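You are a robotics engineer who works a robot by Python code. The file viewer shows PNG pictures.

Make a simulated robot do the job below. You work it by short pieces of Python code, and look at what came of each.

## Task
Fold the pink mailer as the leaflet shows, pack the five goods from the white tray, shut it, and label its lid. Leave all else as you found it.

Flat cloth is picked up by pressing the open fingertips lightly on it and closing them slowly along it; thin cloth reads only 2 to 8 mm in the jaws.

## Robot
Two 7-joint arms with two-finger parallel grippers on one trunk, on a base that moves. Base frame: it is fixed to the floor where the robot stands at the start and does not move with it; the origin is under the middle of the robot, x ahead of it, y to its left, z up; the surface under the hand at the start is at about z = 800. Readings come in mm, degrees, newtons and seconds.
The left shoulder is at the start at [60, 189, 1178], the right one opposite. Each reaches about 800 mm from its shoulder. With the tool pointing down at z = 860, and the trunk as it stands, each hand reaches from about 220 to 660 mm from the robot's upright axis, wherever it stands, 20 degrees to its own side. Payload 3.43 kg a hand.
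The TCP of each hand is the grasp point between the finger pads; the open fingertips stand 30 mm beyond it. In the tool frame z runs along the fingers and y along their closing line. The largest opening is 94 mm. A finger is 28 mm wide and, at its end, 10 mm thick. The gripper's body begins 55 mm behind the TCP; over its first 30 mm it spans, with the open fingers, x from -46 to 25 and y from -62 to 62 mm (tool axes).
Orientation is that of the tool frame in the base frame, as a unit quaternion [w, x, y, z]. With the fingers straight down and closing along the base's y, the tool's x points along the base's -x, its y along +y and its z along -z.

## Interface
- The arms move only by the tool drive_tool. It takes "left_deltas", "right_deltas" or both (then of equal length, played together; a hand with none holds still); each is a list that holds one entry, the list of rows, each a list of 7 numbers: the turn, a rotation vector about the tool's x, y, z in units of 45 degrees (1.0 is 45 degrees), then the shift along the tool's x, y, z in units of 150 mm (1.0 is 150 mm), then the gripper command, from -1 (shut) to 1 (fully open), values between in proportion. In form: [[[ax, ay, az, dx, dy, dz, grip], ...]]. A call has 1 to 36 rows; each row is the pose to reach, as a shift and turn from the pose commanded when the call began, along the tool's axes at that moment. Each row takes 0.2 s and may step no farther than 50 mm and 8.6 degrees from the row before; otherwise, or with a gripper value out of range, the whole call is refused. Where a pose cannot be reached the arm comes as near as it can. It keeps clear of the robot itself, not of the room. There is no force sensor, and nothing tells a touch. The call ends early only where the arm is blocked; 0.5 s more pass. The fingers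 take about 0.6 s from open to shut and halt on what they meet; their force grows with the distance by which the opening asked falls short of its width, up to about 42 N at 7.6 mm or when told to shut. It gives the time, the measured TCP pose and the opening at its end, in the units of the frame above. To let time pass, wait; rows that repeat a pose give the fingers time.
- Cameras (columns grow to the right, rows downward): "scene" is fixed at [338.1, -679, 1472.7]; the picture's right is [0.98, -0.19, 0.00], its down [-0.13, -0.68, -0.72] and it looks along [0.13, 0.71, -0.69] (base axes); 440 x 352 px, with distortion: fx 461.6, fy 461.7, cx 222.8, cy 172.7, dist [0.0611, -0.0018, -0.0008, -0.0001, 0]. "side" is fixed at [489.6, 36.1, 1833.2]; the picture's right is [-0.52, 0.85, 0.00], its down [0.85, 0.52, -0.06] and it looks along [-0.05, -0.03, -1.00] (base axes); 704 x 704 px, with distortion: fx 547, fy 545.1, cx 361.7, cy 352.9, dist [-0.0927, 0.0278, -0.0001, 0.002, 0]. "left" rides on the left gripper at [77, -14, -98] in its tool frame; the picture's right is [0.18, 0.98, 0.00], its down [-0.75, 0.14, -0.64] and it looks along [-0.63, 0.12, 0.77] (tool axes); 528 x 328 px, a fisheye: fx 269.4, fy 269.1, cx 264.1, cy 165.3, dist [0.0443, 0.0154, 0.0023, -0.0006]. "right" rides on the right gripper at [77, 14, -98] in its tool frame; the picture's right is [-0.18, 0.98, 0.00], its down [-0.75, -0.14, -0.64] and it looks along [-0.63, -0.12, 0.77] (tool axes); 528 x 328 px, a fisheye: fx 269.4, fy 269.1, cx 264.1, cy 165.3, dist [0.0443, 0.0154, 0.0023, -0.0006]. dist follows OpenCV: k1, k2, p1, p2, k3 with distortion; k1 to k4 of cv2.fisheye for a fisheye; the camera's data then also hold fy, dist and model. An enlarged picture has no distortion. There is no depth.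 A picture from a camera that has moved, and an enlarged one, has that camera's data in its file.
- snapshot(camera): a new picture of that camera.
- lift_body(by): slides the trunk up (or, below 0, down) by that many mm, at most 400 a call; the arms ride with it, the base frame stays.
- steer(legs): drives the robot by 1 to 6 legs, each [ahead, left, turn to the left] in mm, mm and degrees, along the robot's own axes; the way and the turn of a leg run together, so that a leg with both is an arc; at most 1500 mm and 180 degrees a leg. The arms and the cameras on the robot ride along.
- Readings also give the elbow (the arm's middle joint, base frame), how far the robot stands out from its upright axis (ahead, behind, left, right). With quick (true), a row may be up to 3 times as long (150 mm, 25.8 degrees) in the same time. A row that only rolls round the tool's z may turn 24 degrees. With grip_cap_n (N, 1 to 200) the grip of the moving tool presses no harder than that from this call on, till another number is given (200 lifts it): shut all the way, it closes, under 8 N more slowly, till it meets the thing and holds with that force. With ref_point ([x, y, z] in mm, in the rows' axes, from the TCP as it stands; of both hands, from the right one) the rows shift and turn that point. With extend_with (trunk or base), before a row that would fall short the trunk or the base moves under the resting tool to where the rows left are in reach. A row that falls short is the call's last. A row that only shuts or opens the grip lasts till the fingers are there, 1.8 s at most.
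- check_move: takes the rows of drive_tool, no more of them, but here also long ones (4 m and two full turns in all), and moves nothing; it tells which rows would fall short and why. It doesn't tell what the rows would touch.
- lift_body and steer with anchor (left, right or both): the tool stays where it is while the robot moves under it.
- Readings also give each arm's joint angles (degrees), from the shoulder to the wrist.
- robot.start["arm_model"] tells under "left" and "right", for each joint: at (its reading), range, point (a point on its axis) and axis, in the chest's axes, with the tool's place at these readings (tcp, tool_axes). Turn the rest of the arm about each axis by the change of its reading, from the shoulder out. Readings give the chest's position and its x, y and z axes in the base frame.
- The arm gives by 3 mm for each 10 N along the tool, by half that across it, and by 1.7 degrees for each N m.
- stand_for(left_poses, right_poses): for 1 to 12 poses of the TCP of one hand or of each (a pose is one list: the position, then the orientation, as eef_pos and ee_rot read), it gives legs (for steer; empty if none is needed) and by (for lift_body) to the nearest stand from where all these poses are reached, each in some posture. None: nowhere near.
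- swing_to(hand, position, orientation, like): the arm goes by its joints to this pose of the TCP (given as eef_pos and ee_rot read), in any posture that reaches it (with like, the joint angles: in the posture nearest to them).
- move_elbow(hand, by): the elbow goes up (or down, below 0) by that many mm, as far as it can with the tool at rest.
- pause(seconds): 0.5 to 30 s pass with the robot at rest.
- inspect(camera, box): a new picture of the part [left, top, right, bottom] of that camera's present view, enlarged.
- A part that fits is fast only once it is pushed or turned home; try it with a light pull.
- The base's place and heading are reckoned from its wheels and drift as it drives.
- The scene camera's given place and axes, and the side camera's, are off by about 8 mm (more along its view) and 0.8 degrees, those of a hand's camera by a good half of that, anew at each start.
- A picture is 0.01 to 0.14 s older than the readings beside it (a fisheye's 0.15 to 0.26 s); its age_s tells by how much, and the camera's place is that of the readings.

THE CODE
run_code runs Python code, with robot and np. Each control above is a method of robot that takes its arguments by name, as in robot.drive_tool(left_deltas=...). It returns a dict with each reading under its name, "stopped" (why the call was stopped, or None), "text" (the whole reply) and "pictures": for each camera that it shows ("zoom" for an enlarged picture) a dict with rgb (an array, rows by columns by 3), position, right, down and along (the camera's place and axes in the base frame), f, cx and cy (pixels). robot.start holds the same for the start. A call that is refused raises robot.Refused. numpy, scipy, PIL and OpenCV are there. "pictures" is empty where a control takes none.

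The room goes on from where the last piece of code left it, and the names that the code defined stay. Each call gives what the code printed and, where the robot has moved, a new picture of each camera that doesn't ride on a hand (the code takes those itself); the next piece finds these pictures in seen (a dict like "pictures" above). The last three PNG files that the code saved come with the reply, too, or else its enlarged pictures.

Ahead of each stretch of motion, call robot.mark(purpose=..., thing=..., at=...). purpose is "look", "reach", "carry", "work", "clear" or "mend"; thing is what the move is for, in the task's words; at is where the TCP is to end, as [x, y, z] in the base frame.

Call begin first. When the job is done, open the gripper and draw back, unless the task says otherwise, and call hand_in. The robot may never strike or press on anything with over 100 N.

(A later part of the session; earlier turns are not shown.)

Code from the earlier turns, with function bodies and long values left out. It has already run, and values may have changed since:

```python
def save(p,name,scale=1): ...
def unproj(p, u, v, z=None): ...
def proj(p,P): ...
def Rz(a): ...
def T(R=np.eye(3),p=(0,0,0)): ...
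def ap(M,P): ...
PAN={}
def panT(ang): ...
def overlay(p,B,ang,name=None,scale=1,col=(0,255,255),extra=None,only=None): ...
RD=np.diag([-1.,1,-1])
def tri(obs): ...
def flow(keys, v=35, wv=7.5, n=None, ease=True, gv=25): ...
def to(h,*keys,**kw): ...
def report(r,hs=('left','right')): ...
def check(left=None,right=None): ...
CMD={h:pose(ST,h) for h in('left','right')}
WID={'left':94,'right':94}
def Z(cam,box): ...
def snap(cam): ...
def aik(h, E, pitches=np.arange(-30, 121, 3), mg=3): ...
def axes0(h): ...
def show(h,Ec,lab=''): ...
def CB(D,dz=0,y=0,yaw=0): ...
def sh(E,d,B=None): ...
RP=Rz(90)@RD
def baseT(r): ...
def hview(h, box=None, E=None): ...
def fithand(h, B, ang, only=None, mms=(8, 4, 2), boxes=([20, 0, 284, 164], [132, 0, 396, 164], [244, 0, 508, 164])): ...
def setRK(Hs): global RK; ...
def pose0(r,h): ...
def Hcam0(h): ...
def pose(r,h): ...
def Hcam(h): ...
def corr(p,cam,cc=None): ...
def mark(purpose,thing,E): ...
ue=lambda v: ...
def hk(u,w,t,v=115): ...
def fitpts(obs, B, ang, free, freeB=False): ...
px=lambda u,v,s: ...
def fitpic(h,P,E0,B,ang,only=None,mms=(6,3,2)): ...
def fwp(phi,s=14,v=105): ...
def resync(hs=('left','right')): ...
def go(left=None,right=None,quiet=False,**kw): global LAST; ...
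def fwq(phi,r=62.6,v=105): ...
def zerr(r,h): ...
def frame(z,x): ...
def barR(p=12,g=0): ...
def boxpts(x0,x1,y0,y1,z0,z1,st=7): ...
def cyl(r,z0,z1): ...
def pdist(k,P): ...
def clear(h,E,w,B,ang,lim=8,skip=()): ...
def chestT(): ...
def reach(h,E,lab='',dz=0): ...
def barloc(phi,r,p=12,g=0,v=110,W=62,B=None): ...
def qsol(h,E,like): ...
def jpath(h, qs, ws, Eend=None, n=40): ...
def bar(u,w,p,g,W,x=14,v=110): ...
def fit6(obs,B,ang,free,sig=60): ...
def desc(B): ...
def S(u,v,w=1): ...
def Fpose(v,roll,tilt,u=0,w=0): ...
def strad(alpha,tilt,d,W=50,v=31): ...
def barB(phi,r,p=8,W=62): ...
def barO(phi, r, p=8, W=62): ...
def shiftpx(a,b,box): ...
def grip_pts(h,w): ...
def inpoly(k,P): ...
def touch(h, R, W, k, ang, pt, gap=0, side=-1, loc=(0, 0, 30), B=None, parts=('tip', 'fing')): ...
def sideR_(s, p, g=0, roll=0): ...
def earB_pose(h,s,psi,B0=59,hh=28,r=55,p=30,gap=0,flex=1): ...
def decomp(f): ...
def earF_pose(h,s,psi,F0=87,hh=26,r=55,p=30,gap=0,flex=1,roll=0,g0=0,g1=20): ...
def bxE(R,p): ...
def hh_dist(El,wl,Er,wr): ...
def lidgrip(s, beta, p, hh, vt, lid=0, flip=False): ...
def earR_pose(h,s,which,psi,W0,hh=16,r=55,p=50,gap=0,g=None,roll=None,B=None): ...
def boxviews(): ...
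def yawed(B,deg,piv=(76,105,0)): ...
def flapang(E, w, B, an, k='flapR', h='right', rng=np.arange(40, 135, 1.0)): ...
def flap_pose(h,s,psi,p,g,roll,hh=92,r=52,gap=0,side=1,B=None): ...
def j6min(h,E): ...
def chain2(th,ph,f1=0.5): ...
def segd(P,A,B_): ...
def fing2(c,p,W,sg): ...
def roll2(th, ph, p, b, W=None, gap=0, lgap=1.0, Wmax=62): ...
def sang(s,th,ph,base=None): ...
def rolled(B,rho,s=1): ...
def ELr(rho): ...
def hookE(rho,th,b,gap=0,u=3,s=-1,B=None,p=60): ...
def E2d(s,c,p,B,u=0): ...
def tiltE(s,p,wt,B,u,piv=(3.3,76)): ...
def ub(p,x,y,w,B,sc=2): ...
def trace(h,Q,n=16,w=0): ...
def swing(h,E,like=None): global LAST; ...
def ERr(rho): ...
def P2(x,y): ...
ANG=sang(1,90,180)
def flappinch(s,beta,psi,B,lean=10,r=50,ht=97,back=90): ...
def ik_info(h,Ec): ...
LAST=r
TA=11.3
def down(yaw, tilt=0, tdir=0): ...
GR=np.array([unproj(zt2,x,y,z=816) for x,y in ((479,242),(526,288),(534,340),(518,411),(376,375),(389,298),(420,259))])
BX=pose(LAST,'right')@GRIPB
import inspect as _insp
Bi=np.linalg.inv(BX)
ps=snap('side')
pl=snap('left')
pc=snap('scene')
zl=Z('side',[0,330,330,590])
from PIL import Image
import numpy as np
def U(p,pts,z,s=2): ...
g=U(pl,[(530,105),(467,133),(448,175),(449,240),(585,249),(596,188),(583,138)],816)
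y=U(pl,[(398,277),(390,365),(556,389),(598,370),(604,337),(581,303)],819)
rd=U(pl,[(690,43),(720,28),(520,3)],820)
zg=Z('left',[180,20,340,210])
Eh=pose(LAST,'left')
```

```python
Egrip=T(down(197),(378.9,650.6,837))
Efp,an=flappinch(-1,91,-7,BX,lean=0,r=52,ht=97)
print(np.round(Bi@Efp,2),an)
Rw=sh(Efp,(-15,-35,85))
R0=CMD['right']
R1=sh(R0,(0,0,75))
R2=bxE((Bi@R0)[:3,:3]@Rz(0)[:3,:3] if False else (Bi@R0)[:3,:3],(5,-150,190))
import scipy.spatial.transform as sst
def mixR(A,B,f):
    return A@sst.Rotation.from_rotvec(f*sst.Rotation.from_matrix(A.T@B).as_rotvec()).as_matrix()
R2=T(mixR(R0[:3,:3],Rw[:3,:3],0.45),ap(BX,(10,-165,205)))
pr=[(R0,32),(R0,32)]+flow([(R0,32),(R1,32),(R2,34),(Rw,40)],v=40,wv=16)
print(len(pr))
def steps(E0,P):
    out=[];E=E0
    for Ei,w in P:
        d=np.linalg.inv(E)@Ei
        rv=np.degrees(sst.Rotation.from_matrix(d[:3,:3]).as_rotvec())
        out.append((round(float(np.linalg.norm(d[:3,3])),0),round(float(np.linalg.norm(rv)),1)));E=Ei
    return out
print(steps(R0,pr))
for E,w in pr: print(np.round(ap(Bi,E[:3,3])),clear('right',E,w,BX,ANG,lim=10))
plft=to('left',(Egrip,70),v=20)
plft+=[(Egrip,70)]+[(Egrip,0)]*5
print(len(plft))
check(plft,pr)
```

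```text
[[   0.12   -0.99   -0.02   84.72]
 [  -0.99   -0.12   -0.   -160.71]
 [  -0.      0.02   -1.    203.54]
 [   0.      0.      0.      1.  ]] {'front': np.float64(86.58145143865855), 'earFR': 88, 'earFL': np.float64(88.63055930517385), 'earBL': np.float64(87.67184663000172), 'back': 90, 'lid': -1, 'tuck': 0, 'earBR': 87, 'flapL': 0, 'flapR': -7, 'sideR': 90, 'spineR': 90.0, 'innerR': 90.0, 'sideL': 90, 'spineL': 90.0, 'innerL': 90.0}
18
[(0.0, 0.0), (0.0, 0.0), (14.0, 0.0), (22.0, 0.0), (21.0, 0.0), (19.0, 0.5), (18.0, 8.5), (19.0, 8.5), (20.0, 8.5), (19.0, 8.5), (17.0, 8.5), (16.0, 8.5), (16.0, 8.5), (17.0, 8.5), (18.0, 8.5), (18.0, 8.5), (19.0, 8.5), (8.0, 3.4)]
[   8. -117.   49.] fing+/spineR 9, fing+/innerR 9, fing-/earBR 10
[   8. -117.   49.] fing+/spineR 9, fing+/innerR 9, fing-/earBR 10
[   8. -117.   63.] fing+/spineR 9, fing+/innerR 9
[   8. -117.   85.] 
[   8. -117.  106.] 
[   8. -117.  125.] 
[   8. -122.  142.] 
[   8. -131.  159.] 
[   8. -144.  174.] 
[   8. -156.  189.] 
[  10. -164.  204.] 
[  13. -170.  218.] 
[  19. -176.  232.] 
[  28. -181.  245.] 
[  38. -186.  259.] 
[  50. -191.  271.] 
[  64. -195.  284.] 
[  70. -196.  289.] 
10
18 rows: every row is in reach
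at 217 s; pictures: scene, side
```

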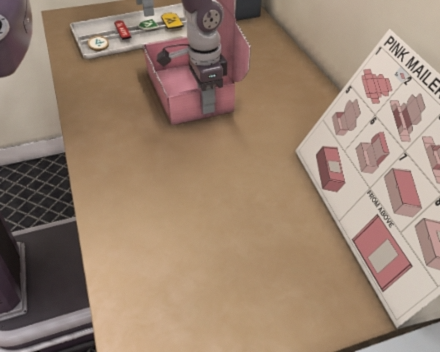

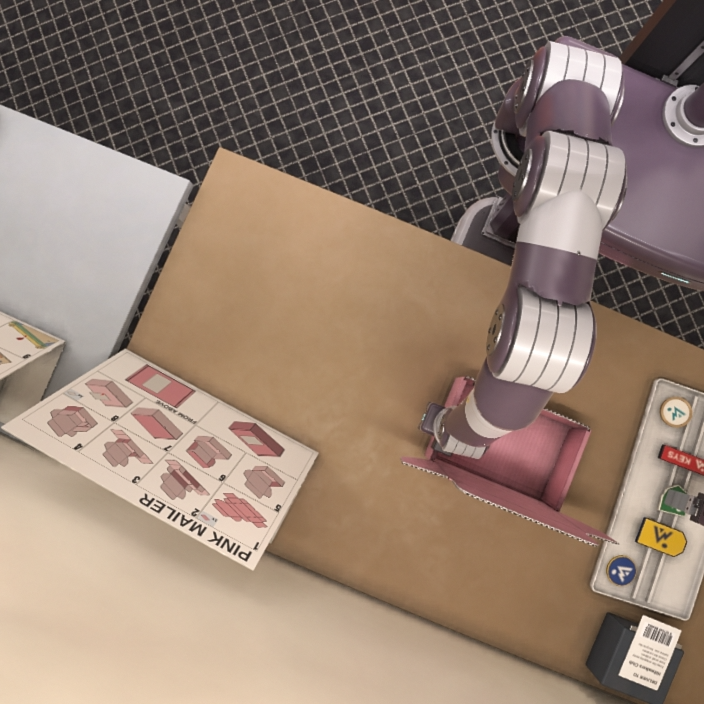

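```python
Rw=sh(Efp,(6,-62,4))
R1=sh(R0,(0,0,72))
R2=T(mixR(R0[:3,:3],Rw[:3,:3],0.4),ap(BX,(12,-175,170)))
R3=T(mixR(R0[:3,:3],Rw[:3,:3],0.75),ap(BX,(48,-222,198)))
pr=[(R0,32),(R0,32)]+flow([(R0,32),(R1,32),(R2,34),(R3,36),(Rw,36)],v=24,wv=7.9)
print(len(pr),steps(R0,pr))
bad=[(np.round(ap(Bi,E[:3,3])),clear('right',E,w,BX,ANG,lim=14)) for E,w in pr[4:]]
print([b for b in bad if b[1]])
plft=to('left',(Egrip,70),v=20)
plft+=[(Egrip,70)]+[(Egrip,0)]*5
# carry of the badge follows in the next piece, after the grip is seen to hold
mark('reach','green badge',Egrip)
r=go(plft,pr[:10],grip_cap_n=15)
PRrest=pr[10:]
pl=snap('left'); save(pl,'l.png',2)
```

```text
19 [(0.0, 0.0), (0.0, 0.0), (17.0, 0.0), (26.0, 0.0), (21.0, 0.0), (15.0, 3.4), (14.0, 7.5), (16.0, 7.5), (17.0, 7.5), (16.0, 7.5), (14.0, 7.5), (15.0, 7.5), (17.0, 7.5), (16.0, 7.5), (13.0, 7.5), (12.0, 7.5), (13.0, 7.5), (14.0, 7.5), (6.0, 3.0)]
[(array([   8., -117.,  112.]), 'tip+/spineR 12, tip+/innerR 12, tip-/sideR 13, tip-/spineR 13')]
left box [-14.  346.5  36.2] err [1.3 0.8 0.2] rot [-0.2 -0.  -0.1] w 53.0 q [ 22  71   0  94   1  15 -15]
right box [  12.1 -168.4  165.9] err [ 1.4 -1.5  1. ] rot [-0.2 -0.1  0.1] w 32.9 q [ -3  45   9  99   0  26 -32]
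t 220.4 chest z 1222.9 stopped None
at 220 s; pictures: scene, side, l.png
```

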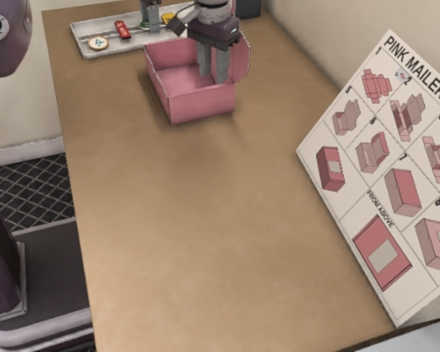

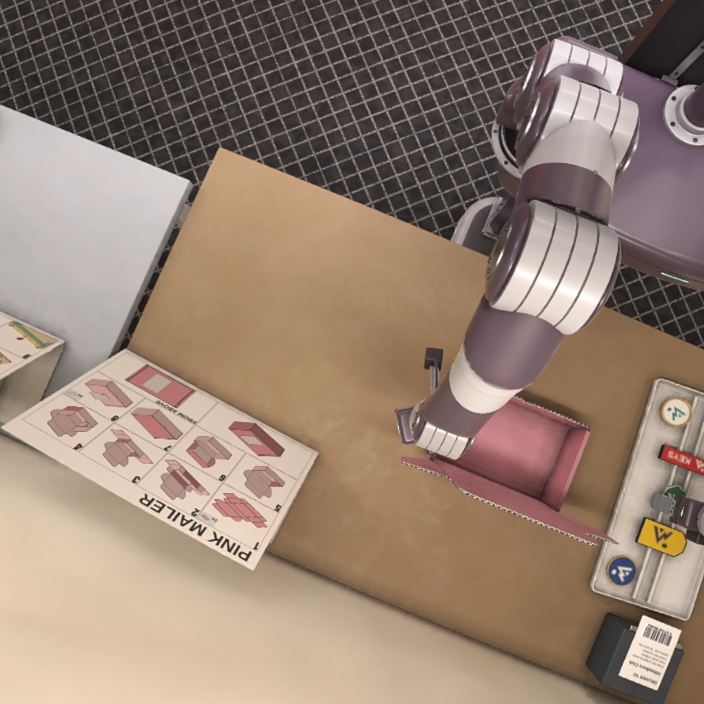

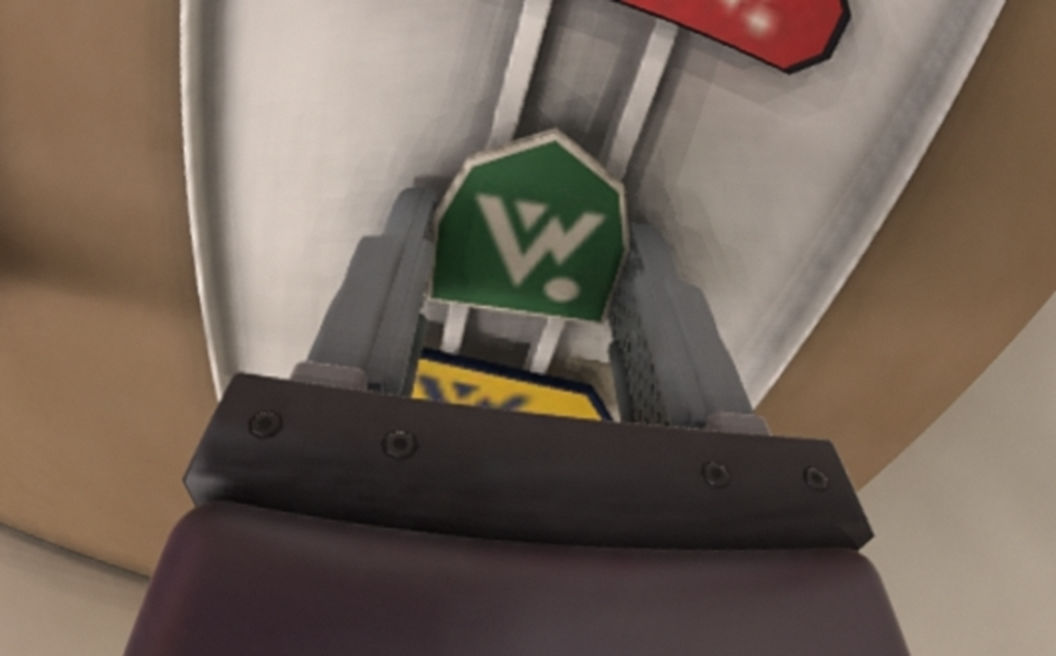

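```python
zs=Z('side',[390,370,630,580]); overlay(zs,BX,ANG,'zs.png',1.4,only=['front','sideL','spineL','innerL','lid','tuck','flapL','flapR','floor','back'])
prr=snap('right'); overlay(prr,BX,ANG,'r.png',2,only=['front','sideL','spineL','innerL','lid','tuck','flapL','flapR','floor','back','spineR'])
zc=Z('scene',[120,10,270,130]); overlay(zc,BX,ANG,'zc.png',2,only=['front','sideR','spineL','spineR','lid','flapR'])
```

```text
at 220 s; pictures: zs.png, r.png, zc.png
```

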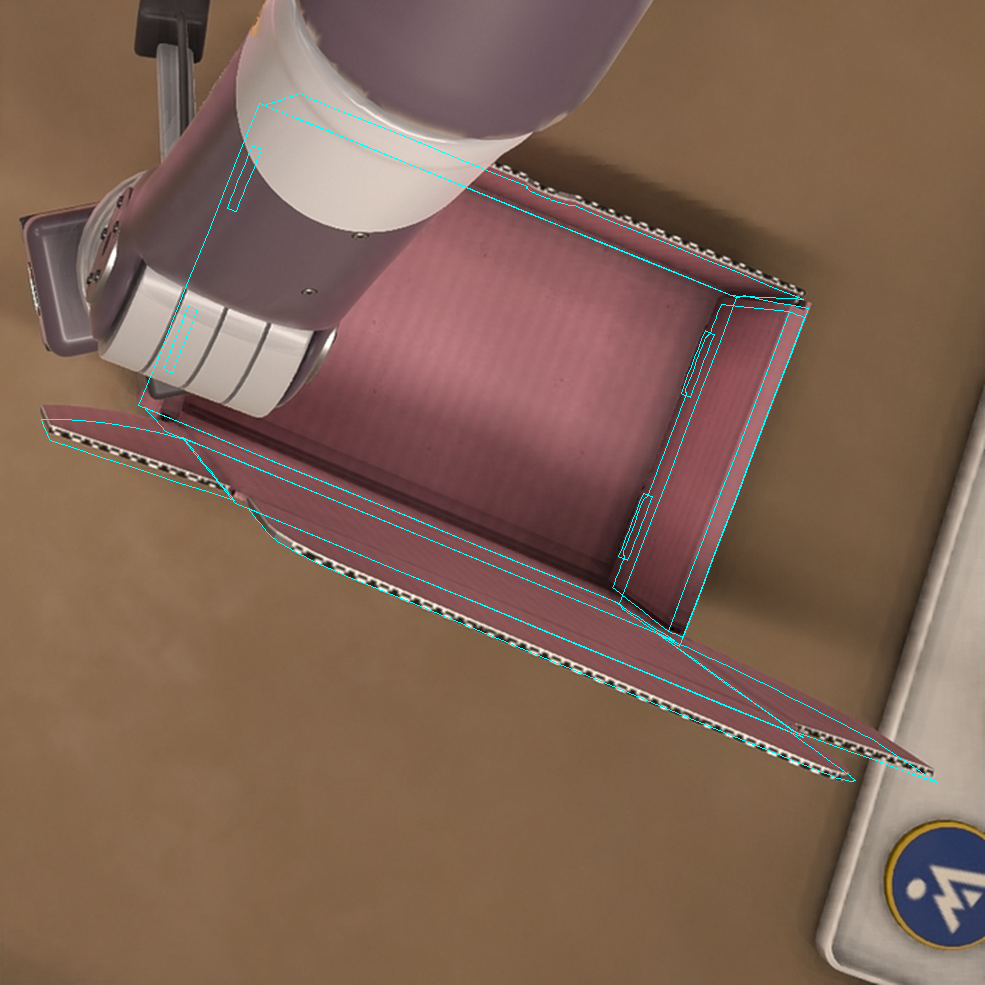

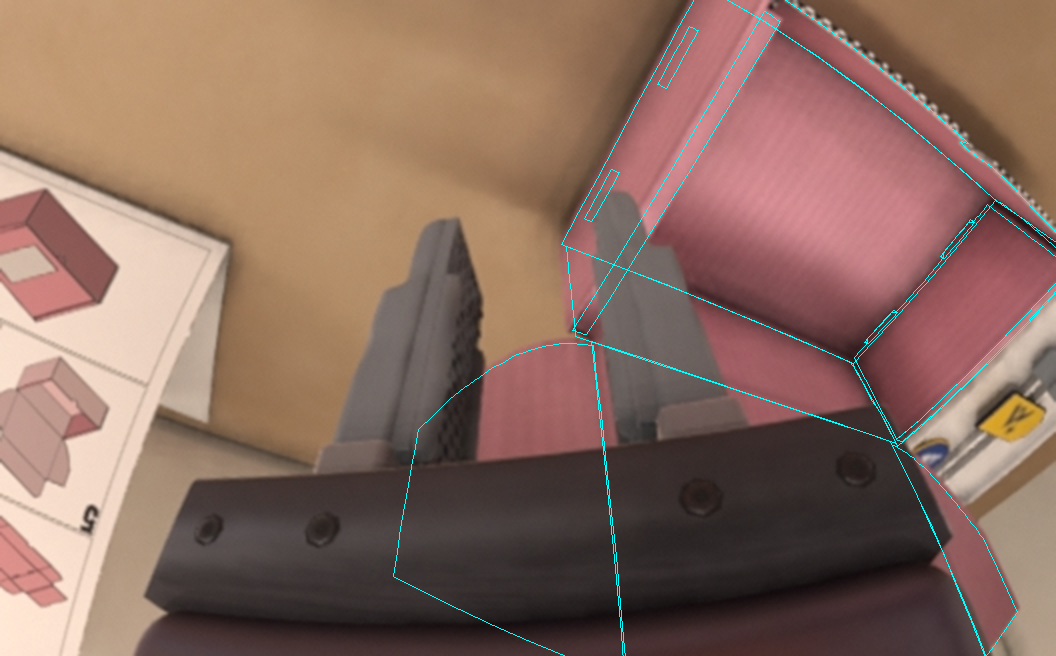

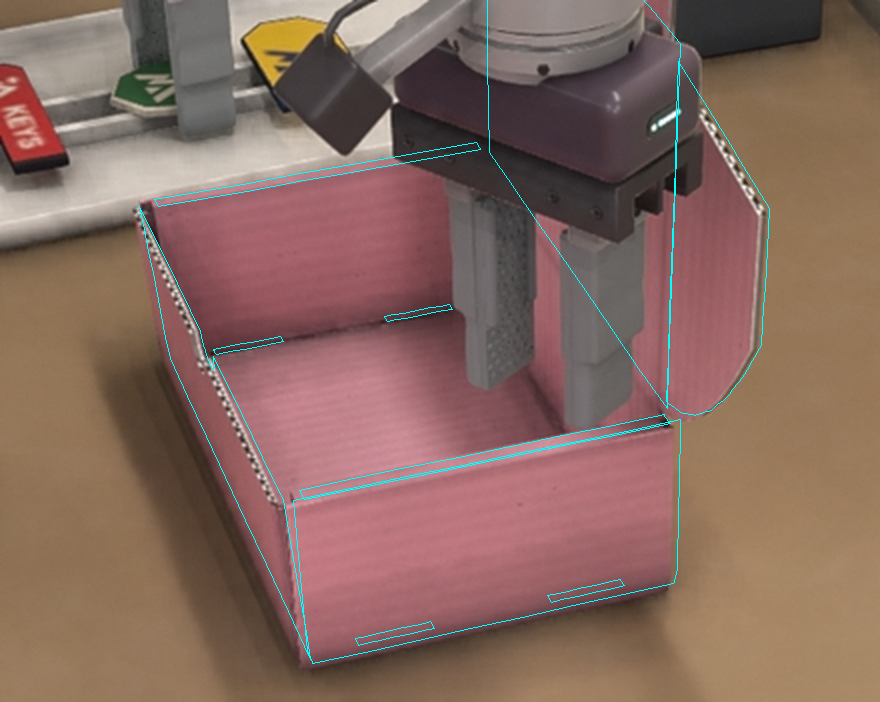

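```python
BX=BX@T(np.eye(3),(-1.8,0,0)); Bi=np.linalg.inv(BX)
YB=8.6
Pg=T(down(180+YB),ap(BX,(4,-55,32.0)))
L0=CMD['left']
k1=sh(L0,(0,-12,45))
k2=T(mixR(L0[:3,:3],Pg[:3,:3],0.4),ap(BX,(-12,245,135)))
k3=T(mixR(L0[:3,:3],Pg[:3,:3],0.8),ap(BX,(-4,60,140)))
k4=T(Pg[:3,:3],ap(BX,(4,-40,112)))
k5=sh(Pg,(0,0,30))
pl_=flow([(L0,0),(k1,0),(k2,0),(k3,0),(k4,0),(k5,0)],v=42)[:-1]+[(k5,0),(sh(Pg,(0,0,9)),0),(Pg,0)]
print(len(pl_),steps(L0,pl_))
for E,w in pl_: 
    c=clear('left',E,56,BX,ANG,lim=14)
    print(np.round(ap(Bi,E[:3,3])),c)
pr_=PRrest+[PRrest[-1]]*(len(pl_)-len(PRrest))
print('hh',min(hh_dist(a[0],56,b[0],36) if not isinstance(hh_dist(a[0],56,b[0],36),tuple) else hh_dist(a[0],56,b[0],36)[0] for a,b in zip(pl_,pr_)))
check(pl_,pr_)
```

```text
15 [(27.0, 0.0), (37.0, 0.6), (44.0, 1.3), (43.0, 1.3), (39.0, 0.8), (41.0, 0.7), (42.0, 0.7), (42.0, 0.7), (42.0, 0.7), (47.0, 0.7), (38.0, 0.7), (36.0, 0.1), (19.0, 0.0), (21.0, 0.0), (9.0, 0.0)]
[-13. 341.  62.] 
[-13. 324.  95.] 
[-13. 288. 121.] 
[-12. 248. 135.] 
[-11. 209. 137.] 
[ -9. 168. 138.] 
[ -8. 126. 139.] 
[ -5.  84. 140.] 
[ -3.  42. 139.] 
[  1.  -4. 130.] 
[  4. -38. 114.] 
[  4. -52.  81.] 
[  4. -55.  62.] 
[  4. -55.  41.] tip+/table 12, tip+/floor 10, tip-/table 12, tip-/floor 10
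[  4. -55.  32.] tip+/table 3, tip+/floor 1, tip-/table 3, tip-/floor 1, carr-/spineR 13, carr-/innerR 13
hh 87.7
15 rows: every row is in reach
at 220 s; pictures: scene, side
```

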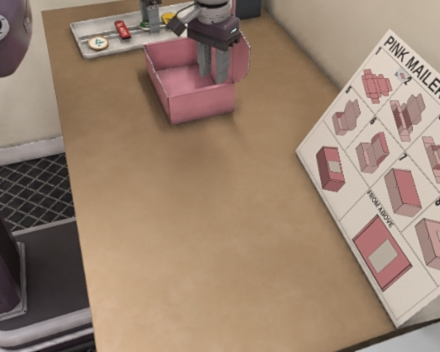

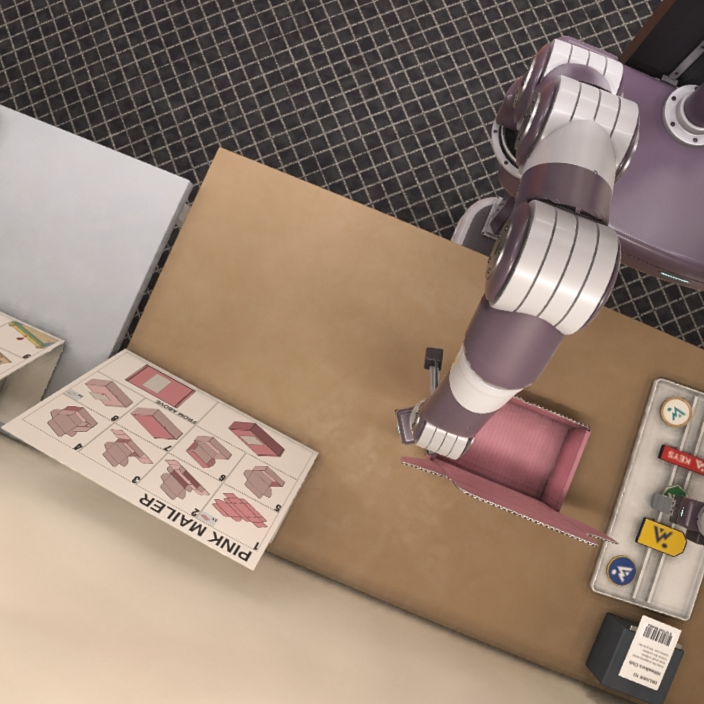

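```python
mark('carry','green badge',Pg)
r=go(pl_,pr_)
pl=snap('left'); save(pl,'l.png',2)
prr=snap('right'); save(prr,'r.png',2)
zt4=Z('side',[640,370,704,470]); save(zt4,'zt4.png',1)
```

```text
left box [  3.1 -55.   33. ] err [-0.9 -0.   1. ] rot [-0.1  0.   0.2] w 53.0 q [-31  76   0  77   0  27  31]
right box [  94.3 -222.1  208.2] err [1.8 0.6 0.7] rot [-0.  -0.2 -0.1] w 36.0 q [   4   54    1   79    0   47 -101]
t 224.5 chest z 1223.1 stopped None
at 225 s; pictures: scene, side, l.png, r.png, zt4.png
```

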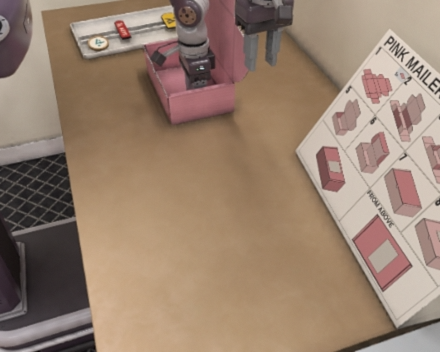

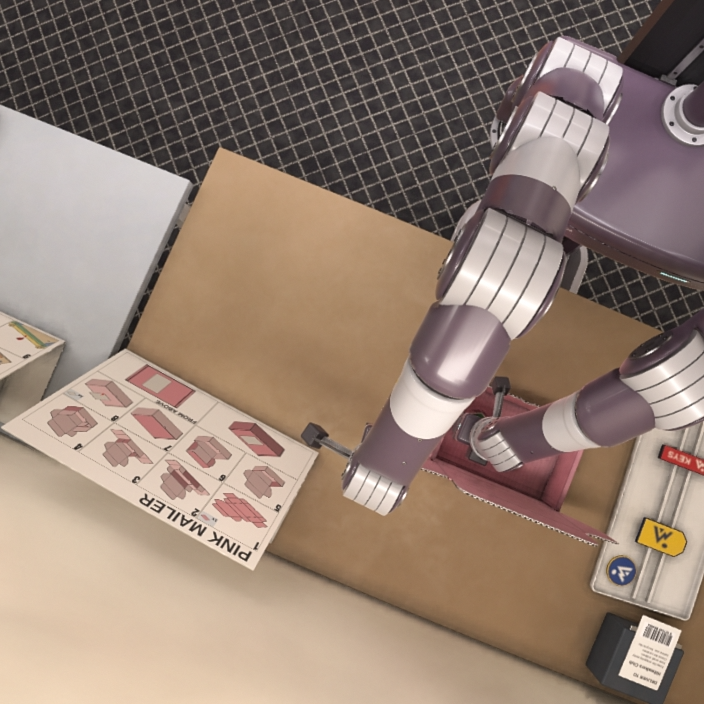

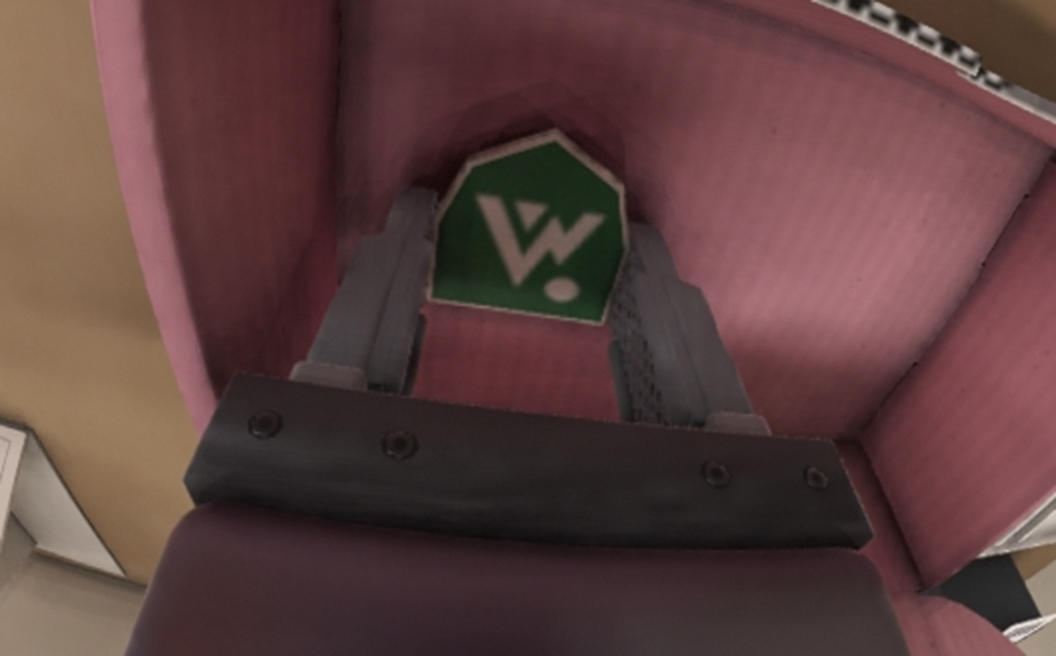

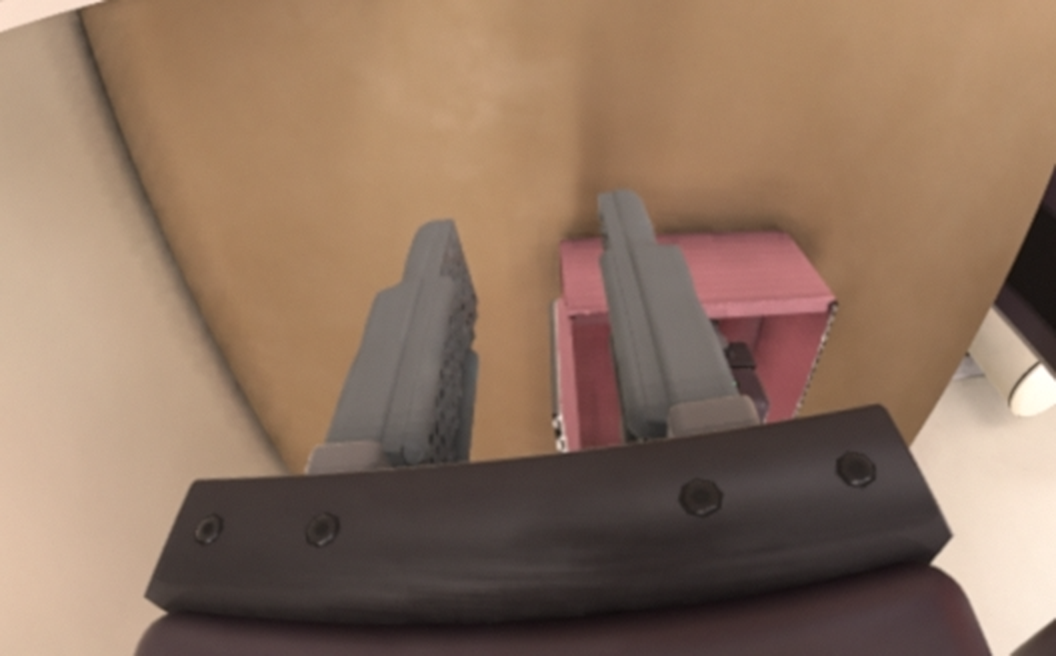

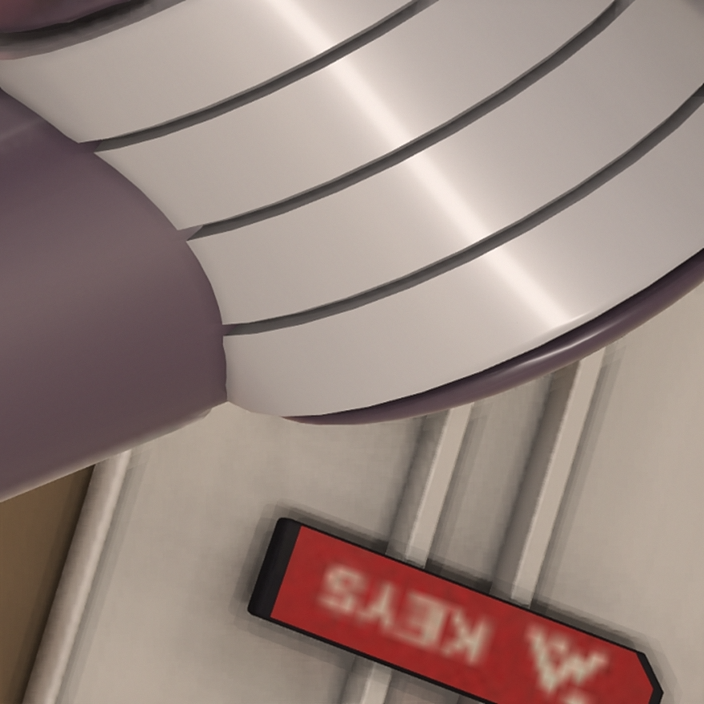

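```python
L0=CMD['left']
Hc=T(down(TA+90),(226,571,885))
print(np.round(ap(Bi,Hc[:3,3])))
k1=sh(L0,(0,2,70))
k2=T(mixR(L0[:3,:3],Hc[:3,:3],0.2),ap(BX,(-12,0,140)))
k3=T(mixR(L0[:3,:3],Hc[:3,:3],0.6),ap(BX,(-85,150,142)))
k4=T(mixR(L0[:3,:3],Hc[:3,:3],0.9),ap(BX,(-160,265,118)))
pl_=[(L0,64),(L0,64)]+flow([(L0,64),(k1,64),(k2,66),(k3,72),(k4,78),(Hc,80)],v=40,wv=7.6)
print(len(pl_),steps(L0,pl_))
for E,w in pl_[2:]: 
    c=clear('left',E,w,BX,ANG,lim=14)
    print(np.round(ap(Bi,E[:3,3])),c)
check(pl_+[(sh(Hc,(0,0,-25)),80),(sh(Hc,(0,0,-50)),80)],None)
reach('left',Hc); reach('left',sh(Hc,(0,0,-50)))
```

```text
[-177.  290.   84.]
17 [(0.0, 0.0), (0.0, 0.0), (27.0, 0.0), (36.0, 0.0), (25.0, 5.4), (32.0, 7.2), (29.0, 7.2), (31.0, 7.2), (35.0, 7.2), (37.0, 7.2), (37.0, 7.2), (37.0, 7.2), (40.0, 7.1), (40.0, 7.1), (36.0, 7.1), (35.0, 7.2), (16.0, 2.9)]
[  4. -55.  59.] fing-/spineR 11, fing-/innerR 11
[  4. -53.  96.] 
[  2. -44. 119.] 
[ -6. -18. 136.] 
[-15.   9. 140.] 
[-27.  37. 141.] 
[-42.  68. 141.] 
[-58. 101. 142.] 
[-76. 134. 142.] 
[-94. 166. 142.] 
[-115.  199.  138.] 
[-137.  232.  130.] 
[-157.  260.  120.] 
[-172.  283.   98.] 
[-177.  290.   84.] 
19 rows: every row is in reach
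     | pos p9..18 [   4    2 -117]>[   1   11 -113] | neg7- p-9..6 [   0  -16 -112]>[  -5   -1 -107]
     | pos p9..12 [   4    2 -117]>[   2    5 -114] | neg7- p-12..6 [   0  -19 -112]>[  -5   -1 -107]
at 225 s; pictures: scene, side
```

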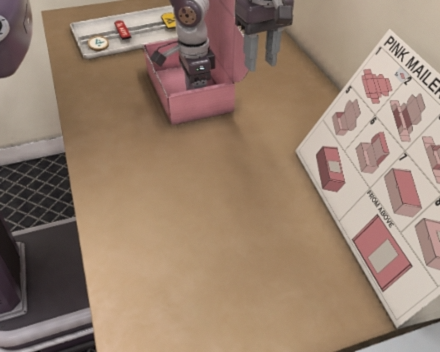

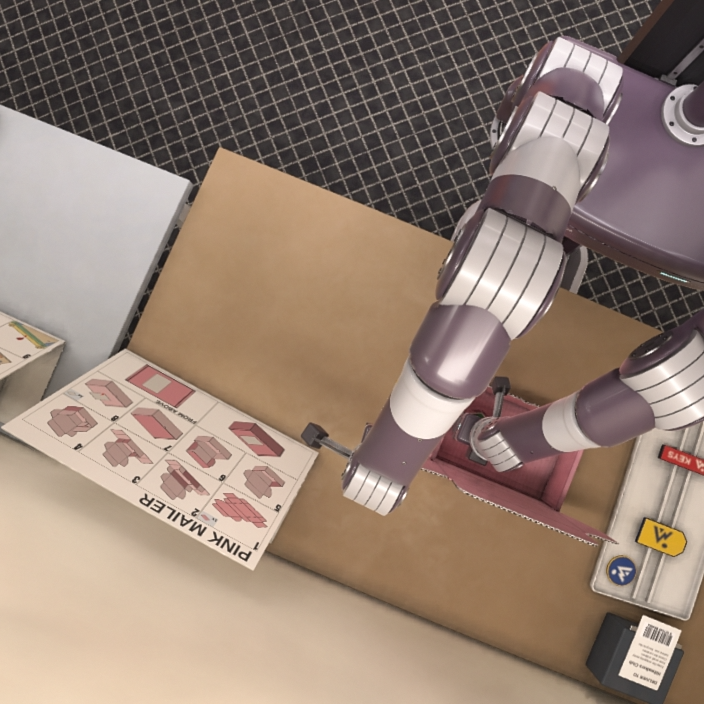

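```python
mark('clear','green badge',L0)
r=go([(L0,64)],None,quiet=True)
pg_=snap('left')
mark('reach','cream disc',sh(Hc,(0,0,-49)))
r=go(pl_[2:],None)
pl=snap('left'); save(pl,'l.png',2)
save(pg_,'g.png',1.5)
zc=Z('scene',[60,10,160,80]); save(zc,'zc.png',1.5)
```

```text
left box [-177.4  292.1   83.9] err [-0.7  1.7 -0.3] rot [-0.  -0.2 -0. ] w 82.5 q [ 25  17  66  98 -28   0 -84]
right box [  92.9 -220.6  208.8] err [0.4 2.1 1.3] rot [-0.  -0.2 -0.1] w 36.0 q [   4   57   -6   83    0   46 -101]
t 229.7 chest z 1223.8 stopped None
at 230 s; pictures: scene, side, l.png, g.png, zc.png
```

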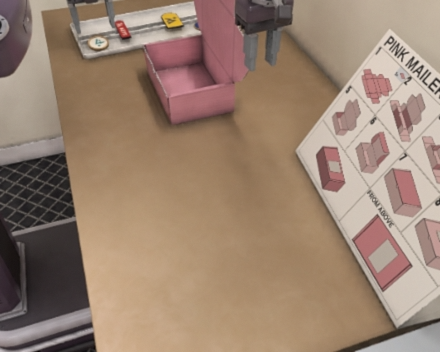

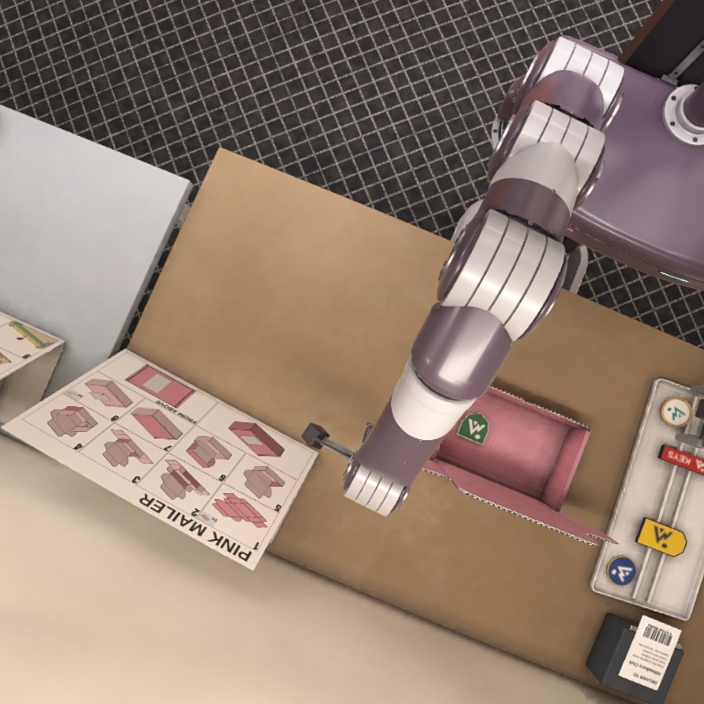

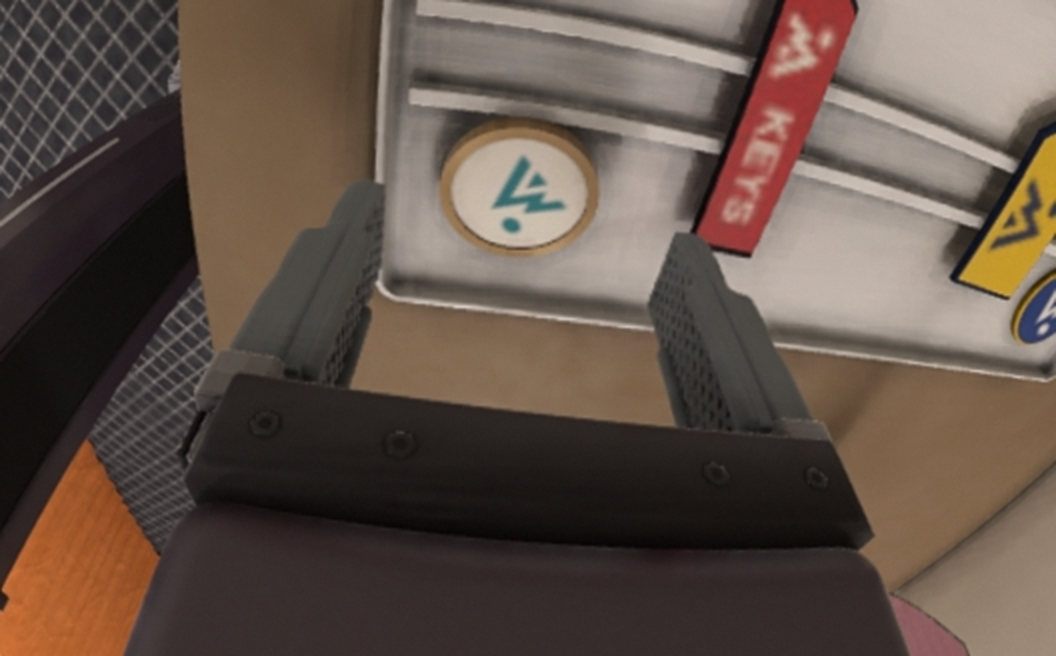

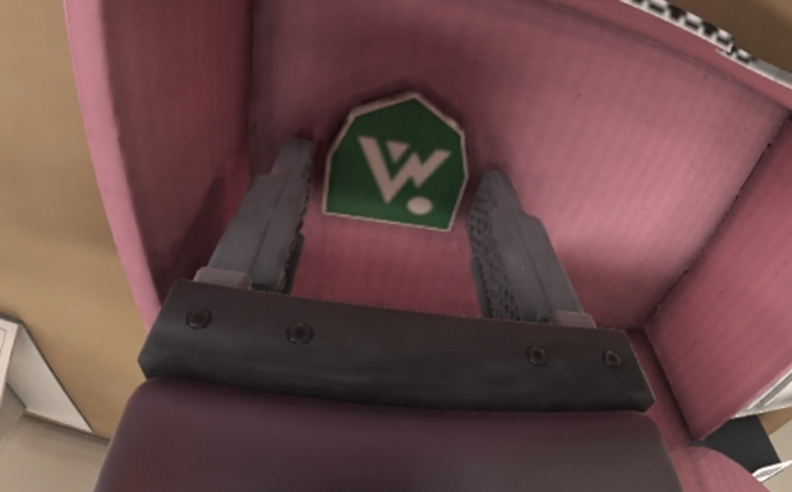

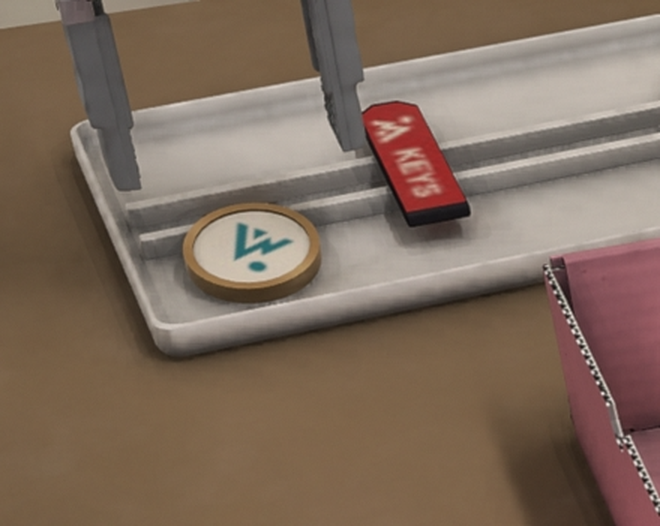

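```python
print(r['text'][:1500])
zl1=Z('left',[200,40,320,150]); save(zl1,'zl1.png',1.6)
zs1=Z('side',[645,375,704,450]); save(zs1,'zs1.png',1.2)
zl2=Z('left',[330,0,450,140]); save(zl2,'zl2.png',1.6)
print(zl1['rgb'].shape,zs1['rgb'].shape,zl2['rgb'].shape,zc['rgb'].shape)
```

```text
time_s: 229.7
left_eef_pos: [230.0, 566.9, 884.7]
left_ee_rot: [0.001, 0.639, 0.769, 0.001]
left_gripper_width: 82.5
left_joint angles: [25.0, 16.9, 65.5, 97.5, -28.3, -0.2, -83.9]
left_elbow: [199.5, 546.7, 1361.9]
right_eef_pos: [569.3, 97.3, 1010.6]
right_ee_rot: [0.005, 0.793, -0.609, -0.004]
right_gripper_width: 36.0
right_joint angles: [3.6, 57.1, -5.5, 82.7, -0.2, 46.4, -100.7]
right_elbow: [352.9, 81.7, 1380.4]
left joints allow a turn about the tool's z of: [220.0, -360.0]
trunk travel left (down, up): [-795.0, 195.0]
robot x, y, heading: [-12.5, 238.9, 7.9]
stands out: [608.0, 253.0, 396.0, 324.0]
chest position: [-8.1, 239.9, 1223.8]
chest axes: [[0.9909, 0.1345, -0.002], [-0.1345, 0.9909, -0.0003], [0.0019, 0.0006, 1.0]]
(528, 528, 3) (704, 704, 3) (528, 528, 3) (351, 440, 3)
at 230 s; pictures: zl1.png, zs1.png, zl2.png
```

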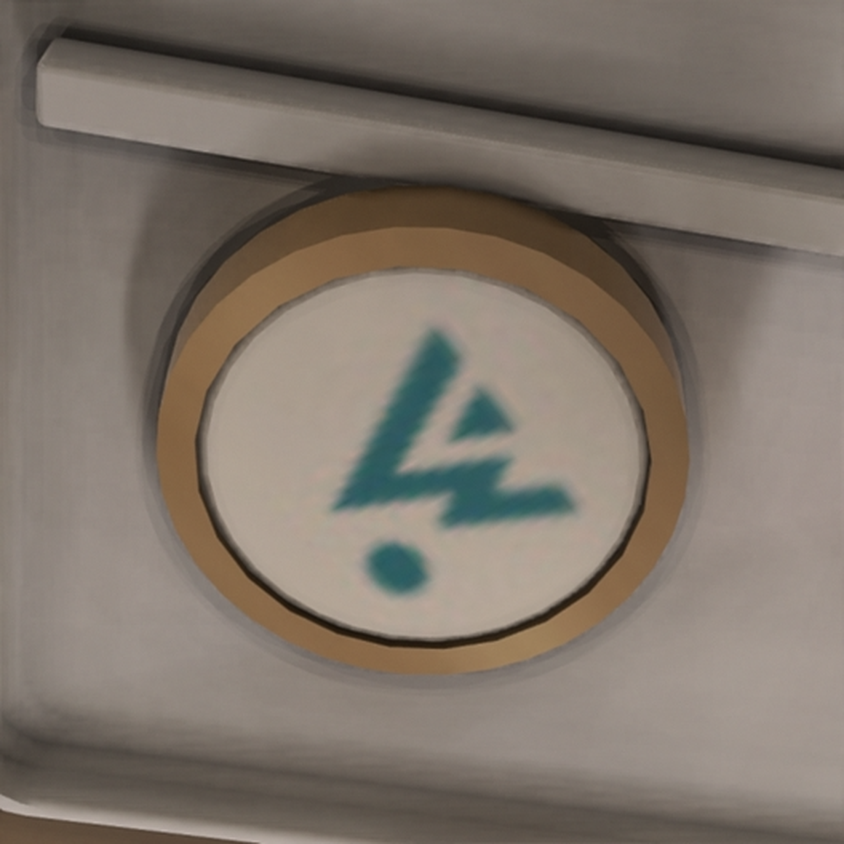

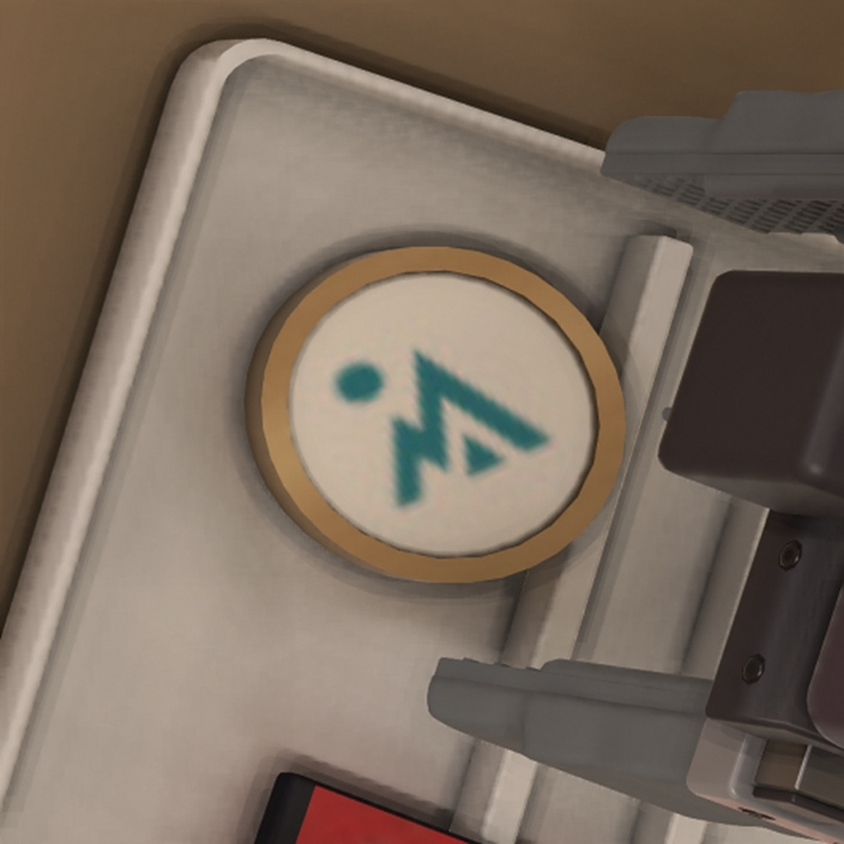

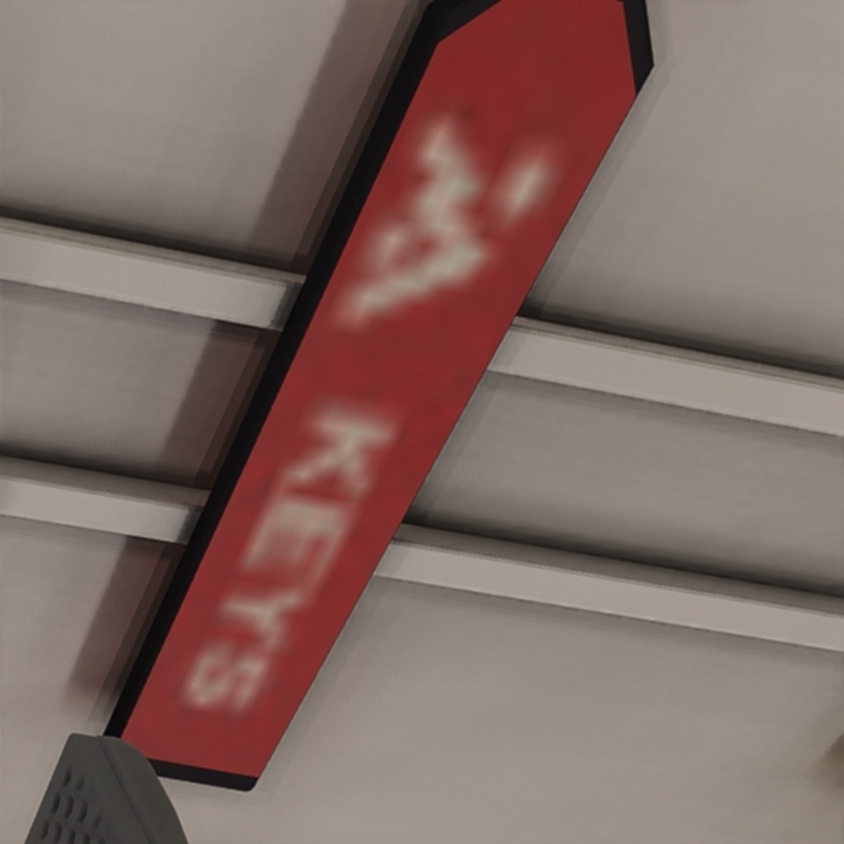

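```python
def S(x,y,s): return ((x+0.5)/s-0.5,(y+0.5)/s-0.5)
for nm,a,b,c in [('dot',(397,568),(360,382),(258,266)),('Vtip',(335,508),(417,352),(234,257)),('Vend',(437,329),(548,439),(241,224)),('Wend',(575,510),(402,504),(291,242))]:
    print(nm,[np.round(x,1) for x in tri([(zl1,S(*a,1.6)),(zs1,S(*b,1.2))])],[np.round(x,1) for x in tri([(zl1,S(*a,1.6)),(zc,S(*c,1.5))])])
def circ(P):
    P=np.array(P)[:,:2]; A=np.c_[2*P,np.ones(len(P))]; b=(P**2).sum(1); x=np.linalg.lstsq(A,b,rcond=None)[0]; R=np.sqrt(x[2]+x[0]**2+x[1]**2)
    return np.round(x[:2],1),round(R,1),np.round(np.hypot(*(P-x[:2]).T)-R,1)
rim=[(422,226),(270,265),(175,380),(157,455),(200,580),(300,650),(430,675),(560,645),(660,555),(689,455),(655,335),(560,256)]
rims=[(261,405),(300,300),(440,246),(560,298),(625,425),(580,535),(445,582),(320,525)]
for z in (810,812,814,816):
    print(z,circ(U(zl1,rim,z,1.6)),circ(U(zs1,rims,z,1.2))[:2])
print('rail',np.round(U(zl1,[(38,70),(38,124),(843,200),(843,252)],811,1.6),1))
print('wall',np.round(U(pl,[(380,100),(377,280),(400,300),(640,328)],815,2),1))
print('red',np.round(U(zl2,[(438,42),(636,93),(258,778),(125,735)],818,1.6),1))
print('rails',np.round(U(zl2,[(0,250),(843,408),(0,495),(843,625)],811,1.6),1))
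```

```text
dot [array([227.5, 555.3, 813.7]), array([1., 1.])] [array([227.9, 554.9, 813.4]), array([1.3, 1.3])]
Vtip [array([218.4, 560.5, 815.1]), array([1., 1.])] [array([218.5, 560.4, 815.7]), array([1.2, 1.2])]
Vend [array([220.9, 584.4, 819. ]), array([1.1, 1.1])] [array([221.6, 583.8, 818.1]), array([1.6, 1.6])]
Wend [array([242.5, 570.2, 815.9]), array([1., 1.])] [array([242.7, 569.5, 815.2]), array([0.9, 0.9])]
810 (array([225.8, 565.4]), np.float64(28.0), array([-1.5, -0.6,  0.4,  1.3,  1.1, -0.8, -1.6, -0.6,  0.9,  1.2,  0.7, -0.7])) (array([225. , 572.3]), np.float64(29.7))
812 (array([225.4, 566.3]), np.float64(27.7), array([-1.5, -0.6,  0.4,  1.2,  1.1, -0.8, -1.6, -0.6,  0.9,  1.2,  0.7, -0.7])) (array([225.5, 571.3]), np.float64(29.6))
814 (array([225.1, 567.2]), np.float64(27.4), array([-1.5, -0.6,  0.4,  1.2,  1.1, -0.8, -1.6, -0.6,  0.9,  1.2,  0.7, -0.7])) (array([226. , 570.2]), np.float64(29.6))
816 (array([224.7, 568. ]), np.float64(27.1), array([-1.5, -0.5,  0.4,  1.2,  1.1, -0.8, -1.6, -0.6,  0.8,  1.1,  0.7, -0.7])) (array([226.5, 569.2]), np.float64(29.5))
rail [[176.9 590.5 811. ]
 [178.  585.7 811. ]
 [253.9 608.1 811. ]
 [256.5 603.6 811. ]]
wall [[168.5 585.3 815. ]
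 [184.4 514.  815. ]
 [195.6 507.5 815. ]
 [294.6 529.8 815. ]]
red [[274.2 671.  818. ]
 [299.7 676.  818. ]
 [317.5 582.1 818. ]
 [291.7 580.8 818. ]]
rails [[239.3 633.4 811. ]
 [362.3 661.1 811. ]
 [255.3 605.6 811. ]
 [393.3 637.9 811. ]]
at 230 s; pictures: none, as the robot has not moved
```

```python
def Upl(p,pts,P0,n,s):
    out=[]
    for x,y in pts:
        a=unproj(p,*S(x,y,s),z=800); c=np.array(p['position'],float); b=unproj(p,*S(x,y,s),z=850)
        d=a-b; t=np.dot(P0-b,n)/np.dot(d,n); out.append(b+t*d)
    return np.array(out)
vh=np.array([-np.sin(np.radians(TA)),np.cos(np.radians(TA)),0]); uh=np.array([vh[1],-vh[0],0])
n_=-np.sin(np.radians(10))*vh+np.cos(np.radians(10))*np.array([0,0,1.])
print(circ(Upl(zl1,rim,np.array([225.5,569,817.5]),n_,1.6)),circ(Upl(zs1,rims,np.array([225.5,569,817.5]),n_,1.2)))
Ec=T(down(TA+90),(225.6,568.8,836))
p_=to('left',(sh(Ec,(0,0,22)),69),(Ec,69),v=18)+[(Ec,69)]
print(len(p_),steps(CMD['left'],p_))
mark('reach','cream disc',Ec)
r=go(p_,None)
pl=snap('left'); save(pl,'l.png',2)
```

```text
(array([224.6, 568. ]), np.float64(28.0), array([-0.3, -0.2, -0.5,  0.1,  0.8,  0.1, -0.4, -0.3, -0.1,  0.1,  0.5,  0.2])) (array([226.9, 568.3]), np.float64(28.0), array([ 0. ,  0.2,  0.3, -0.4, -0. ,  0.2,  0.2, -0.4]))
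5 [(10.0, 0.0), (16.0, 0.0), (16.0, 0.0), (7.0, 0.0), (0.0, 0.0)]
left box [-177.8  288.5   34.9] err [-0.4  0.3 -0.3] rot [-0.2 -0.1 -0. ] w 69.6 q [ 24  21  78  81 -28   0 -84]
right box [  92.9 -220.5  208.8] err [0.4 2.2 1.3] rot [-0.  -0.2 -0.1] w 36.0 q [   4   57   -6   83    0   46 -101]
t 231.2 chest z 1223.8 stopped None
at 231 s; pictures: scene, side, l.png
```

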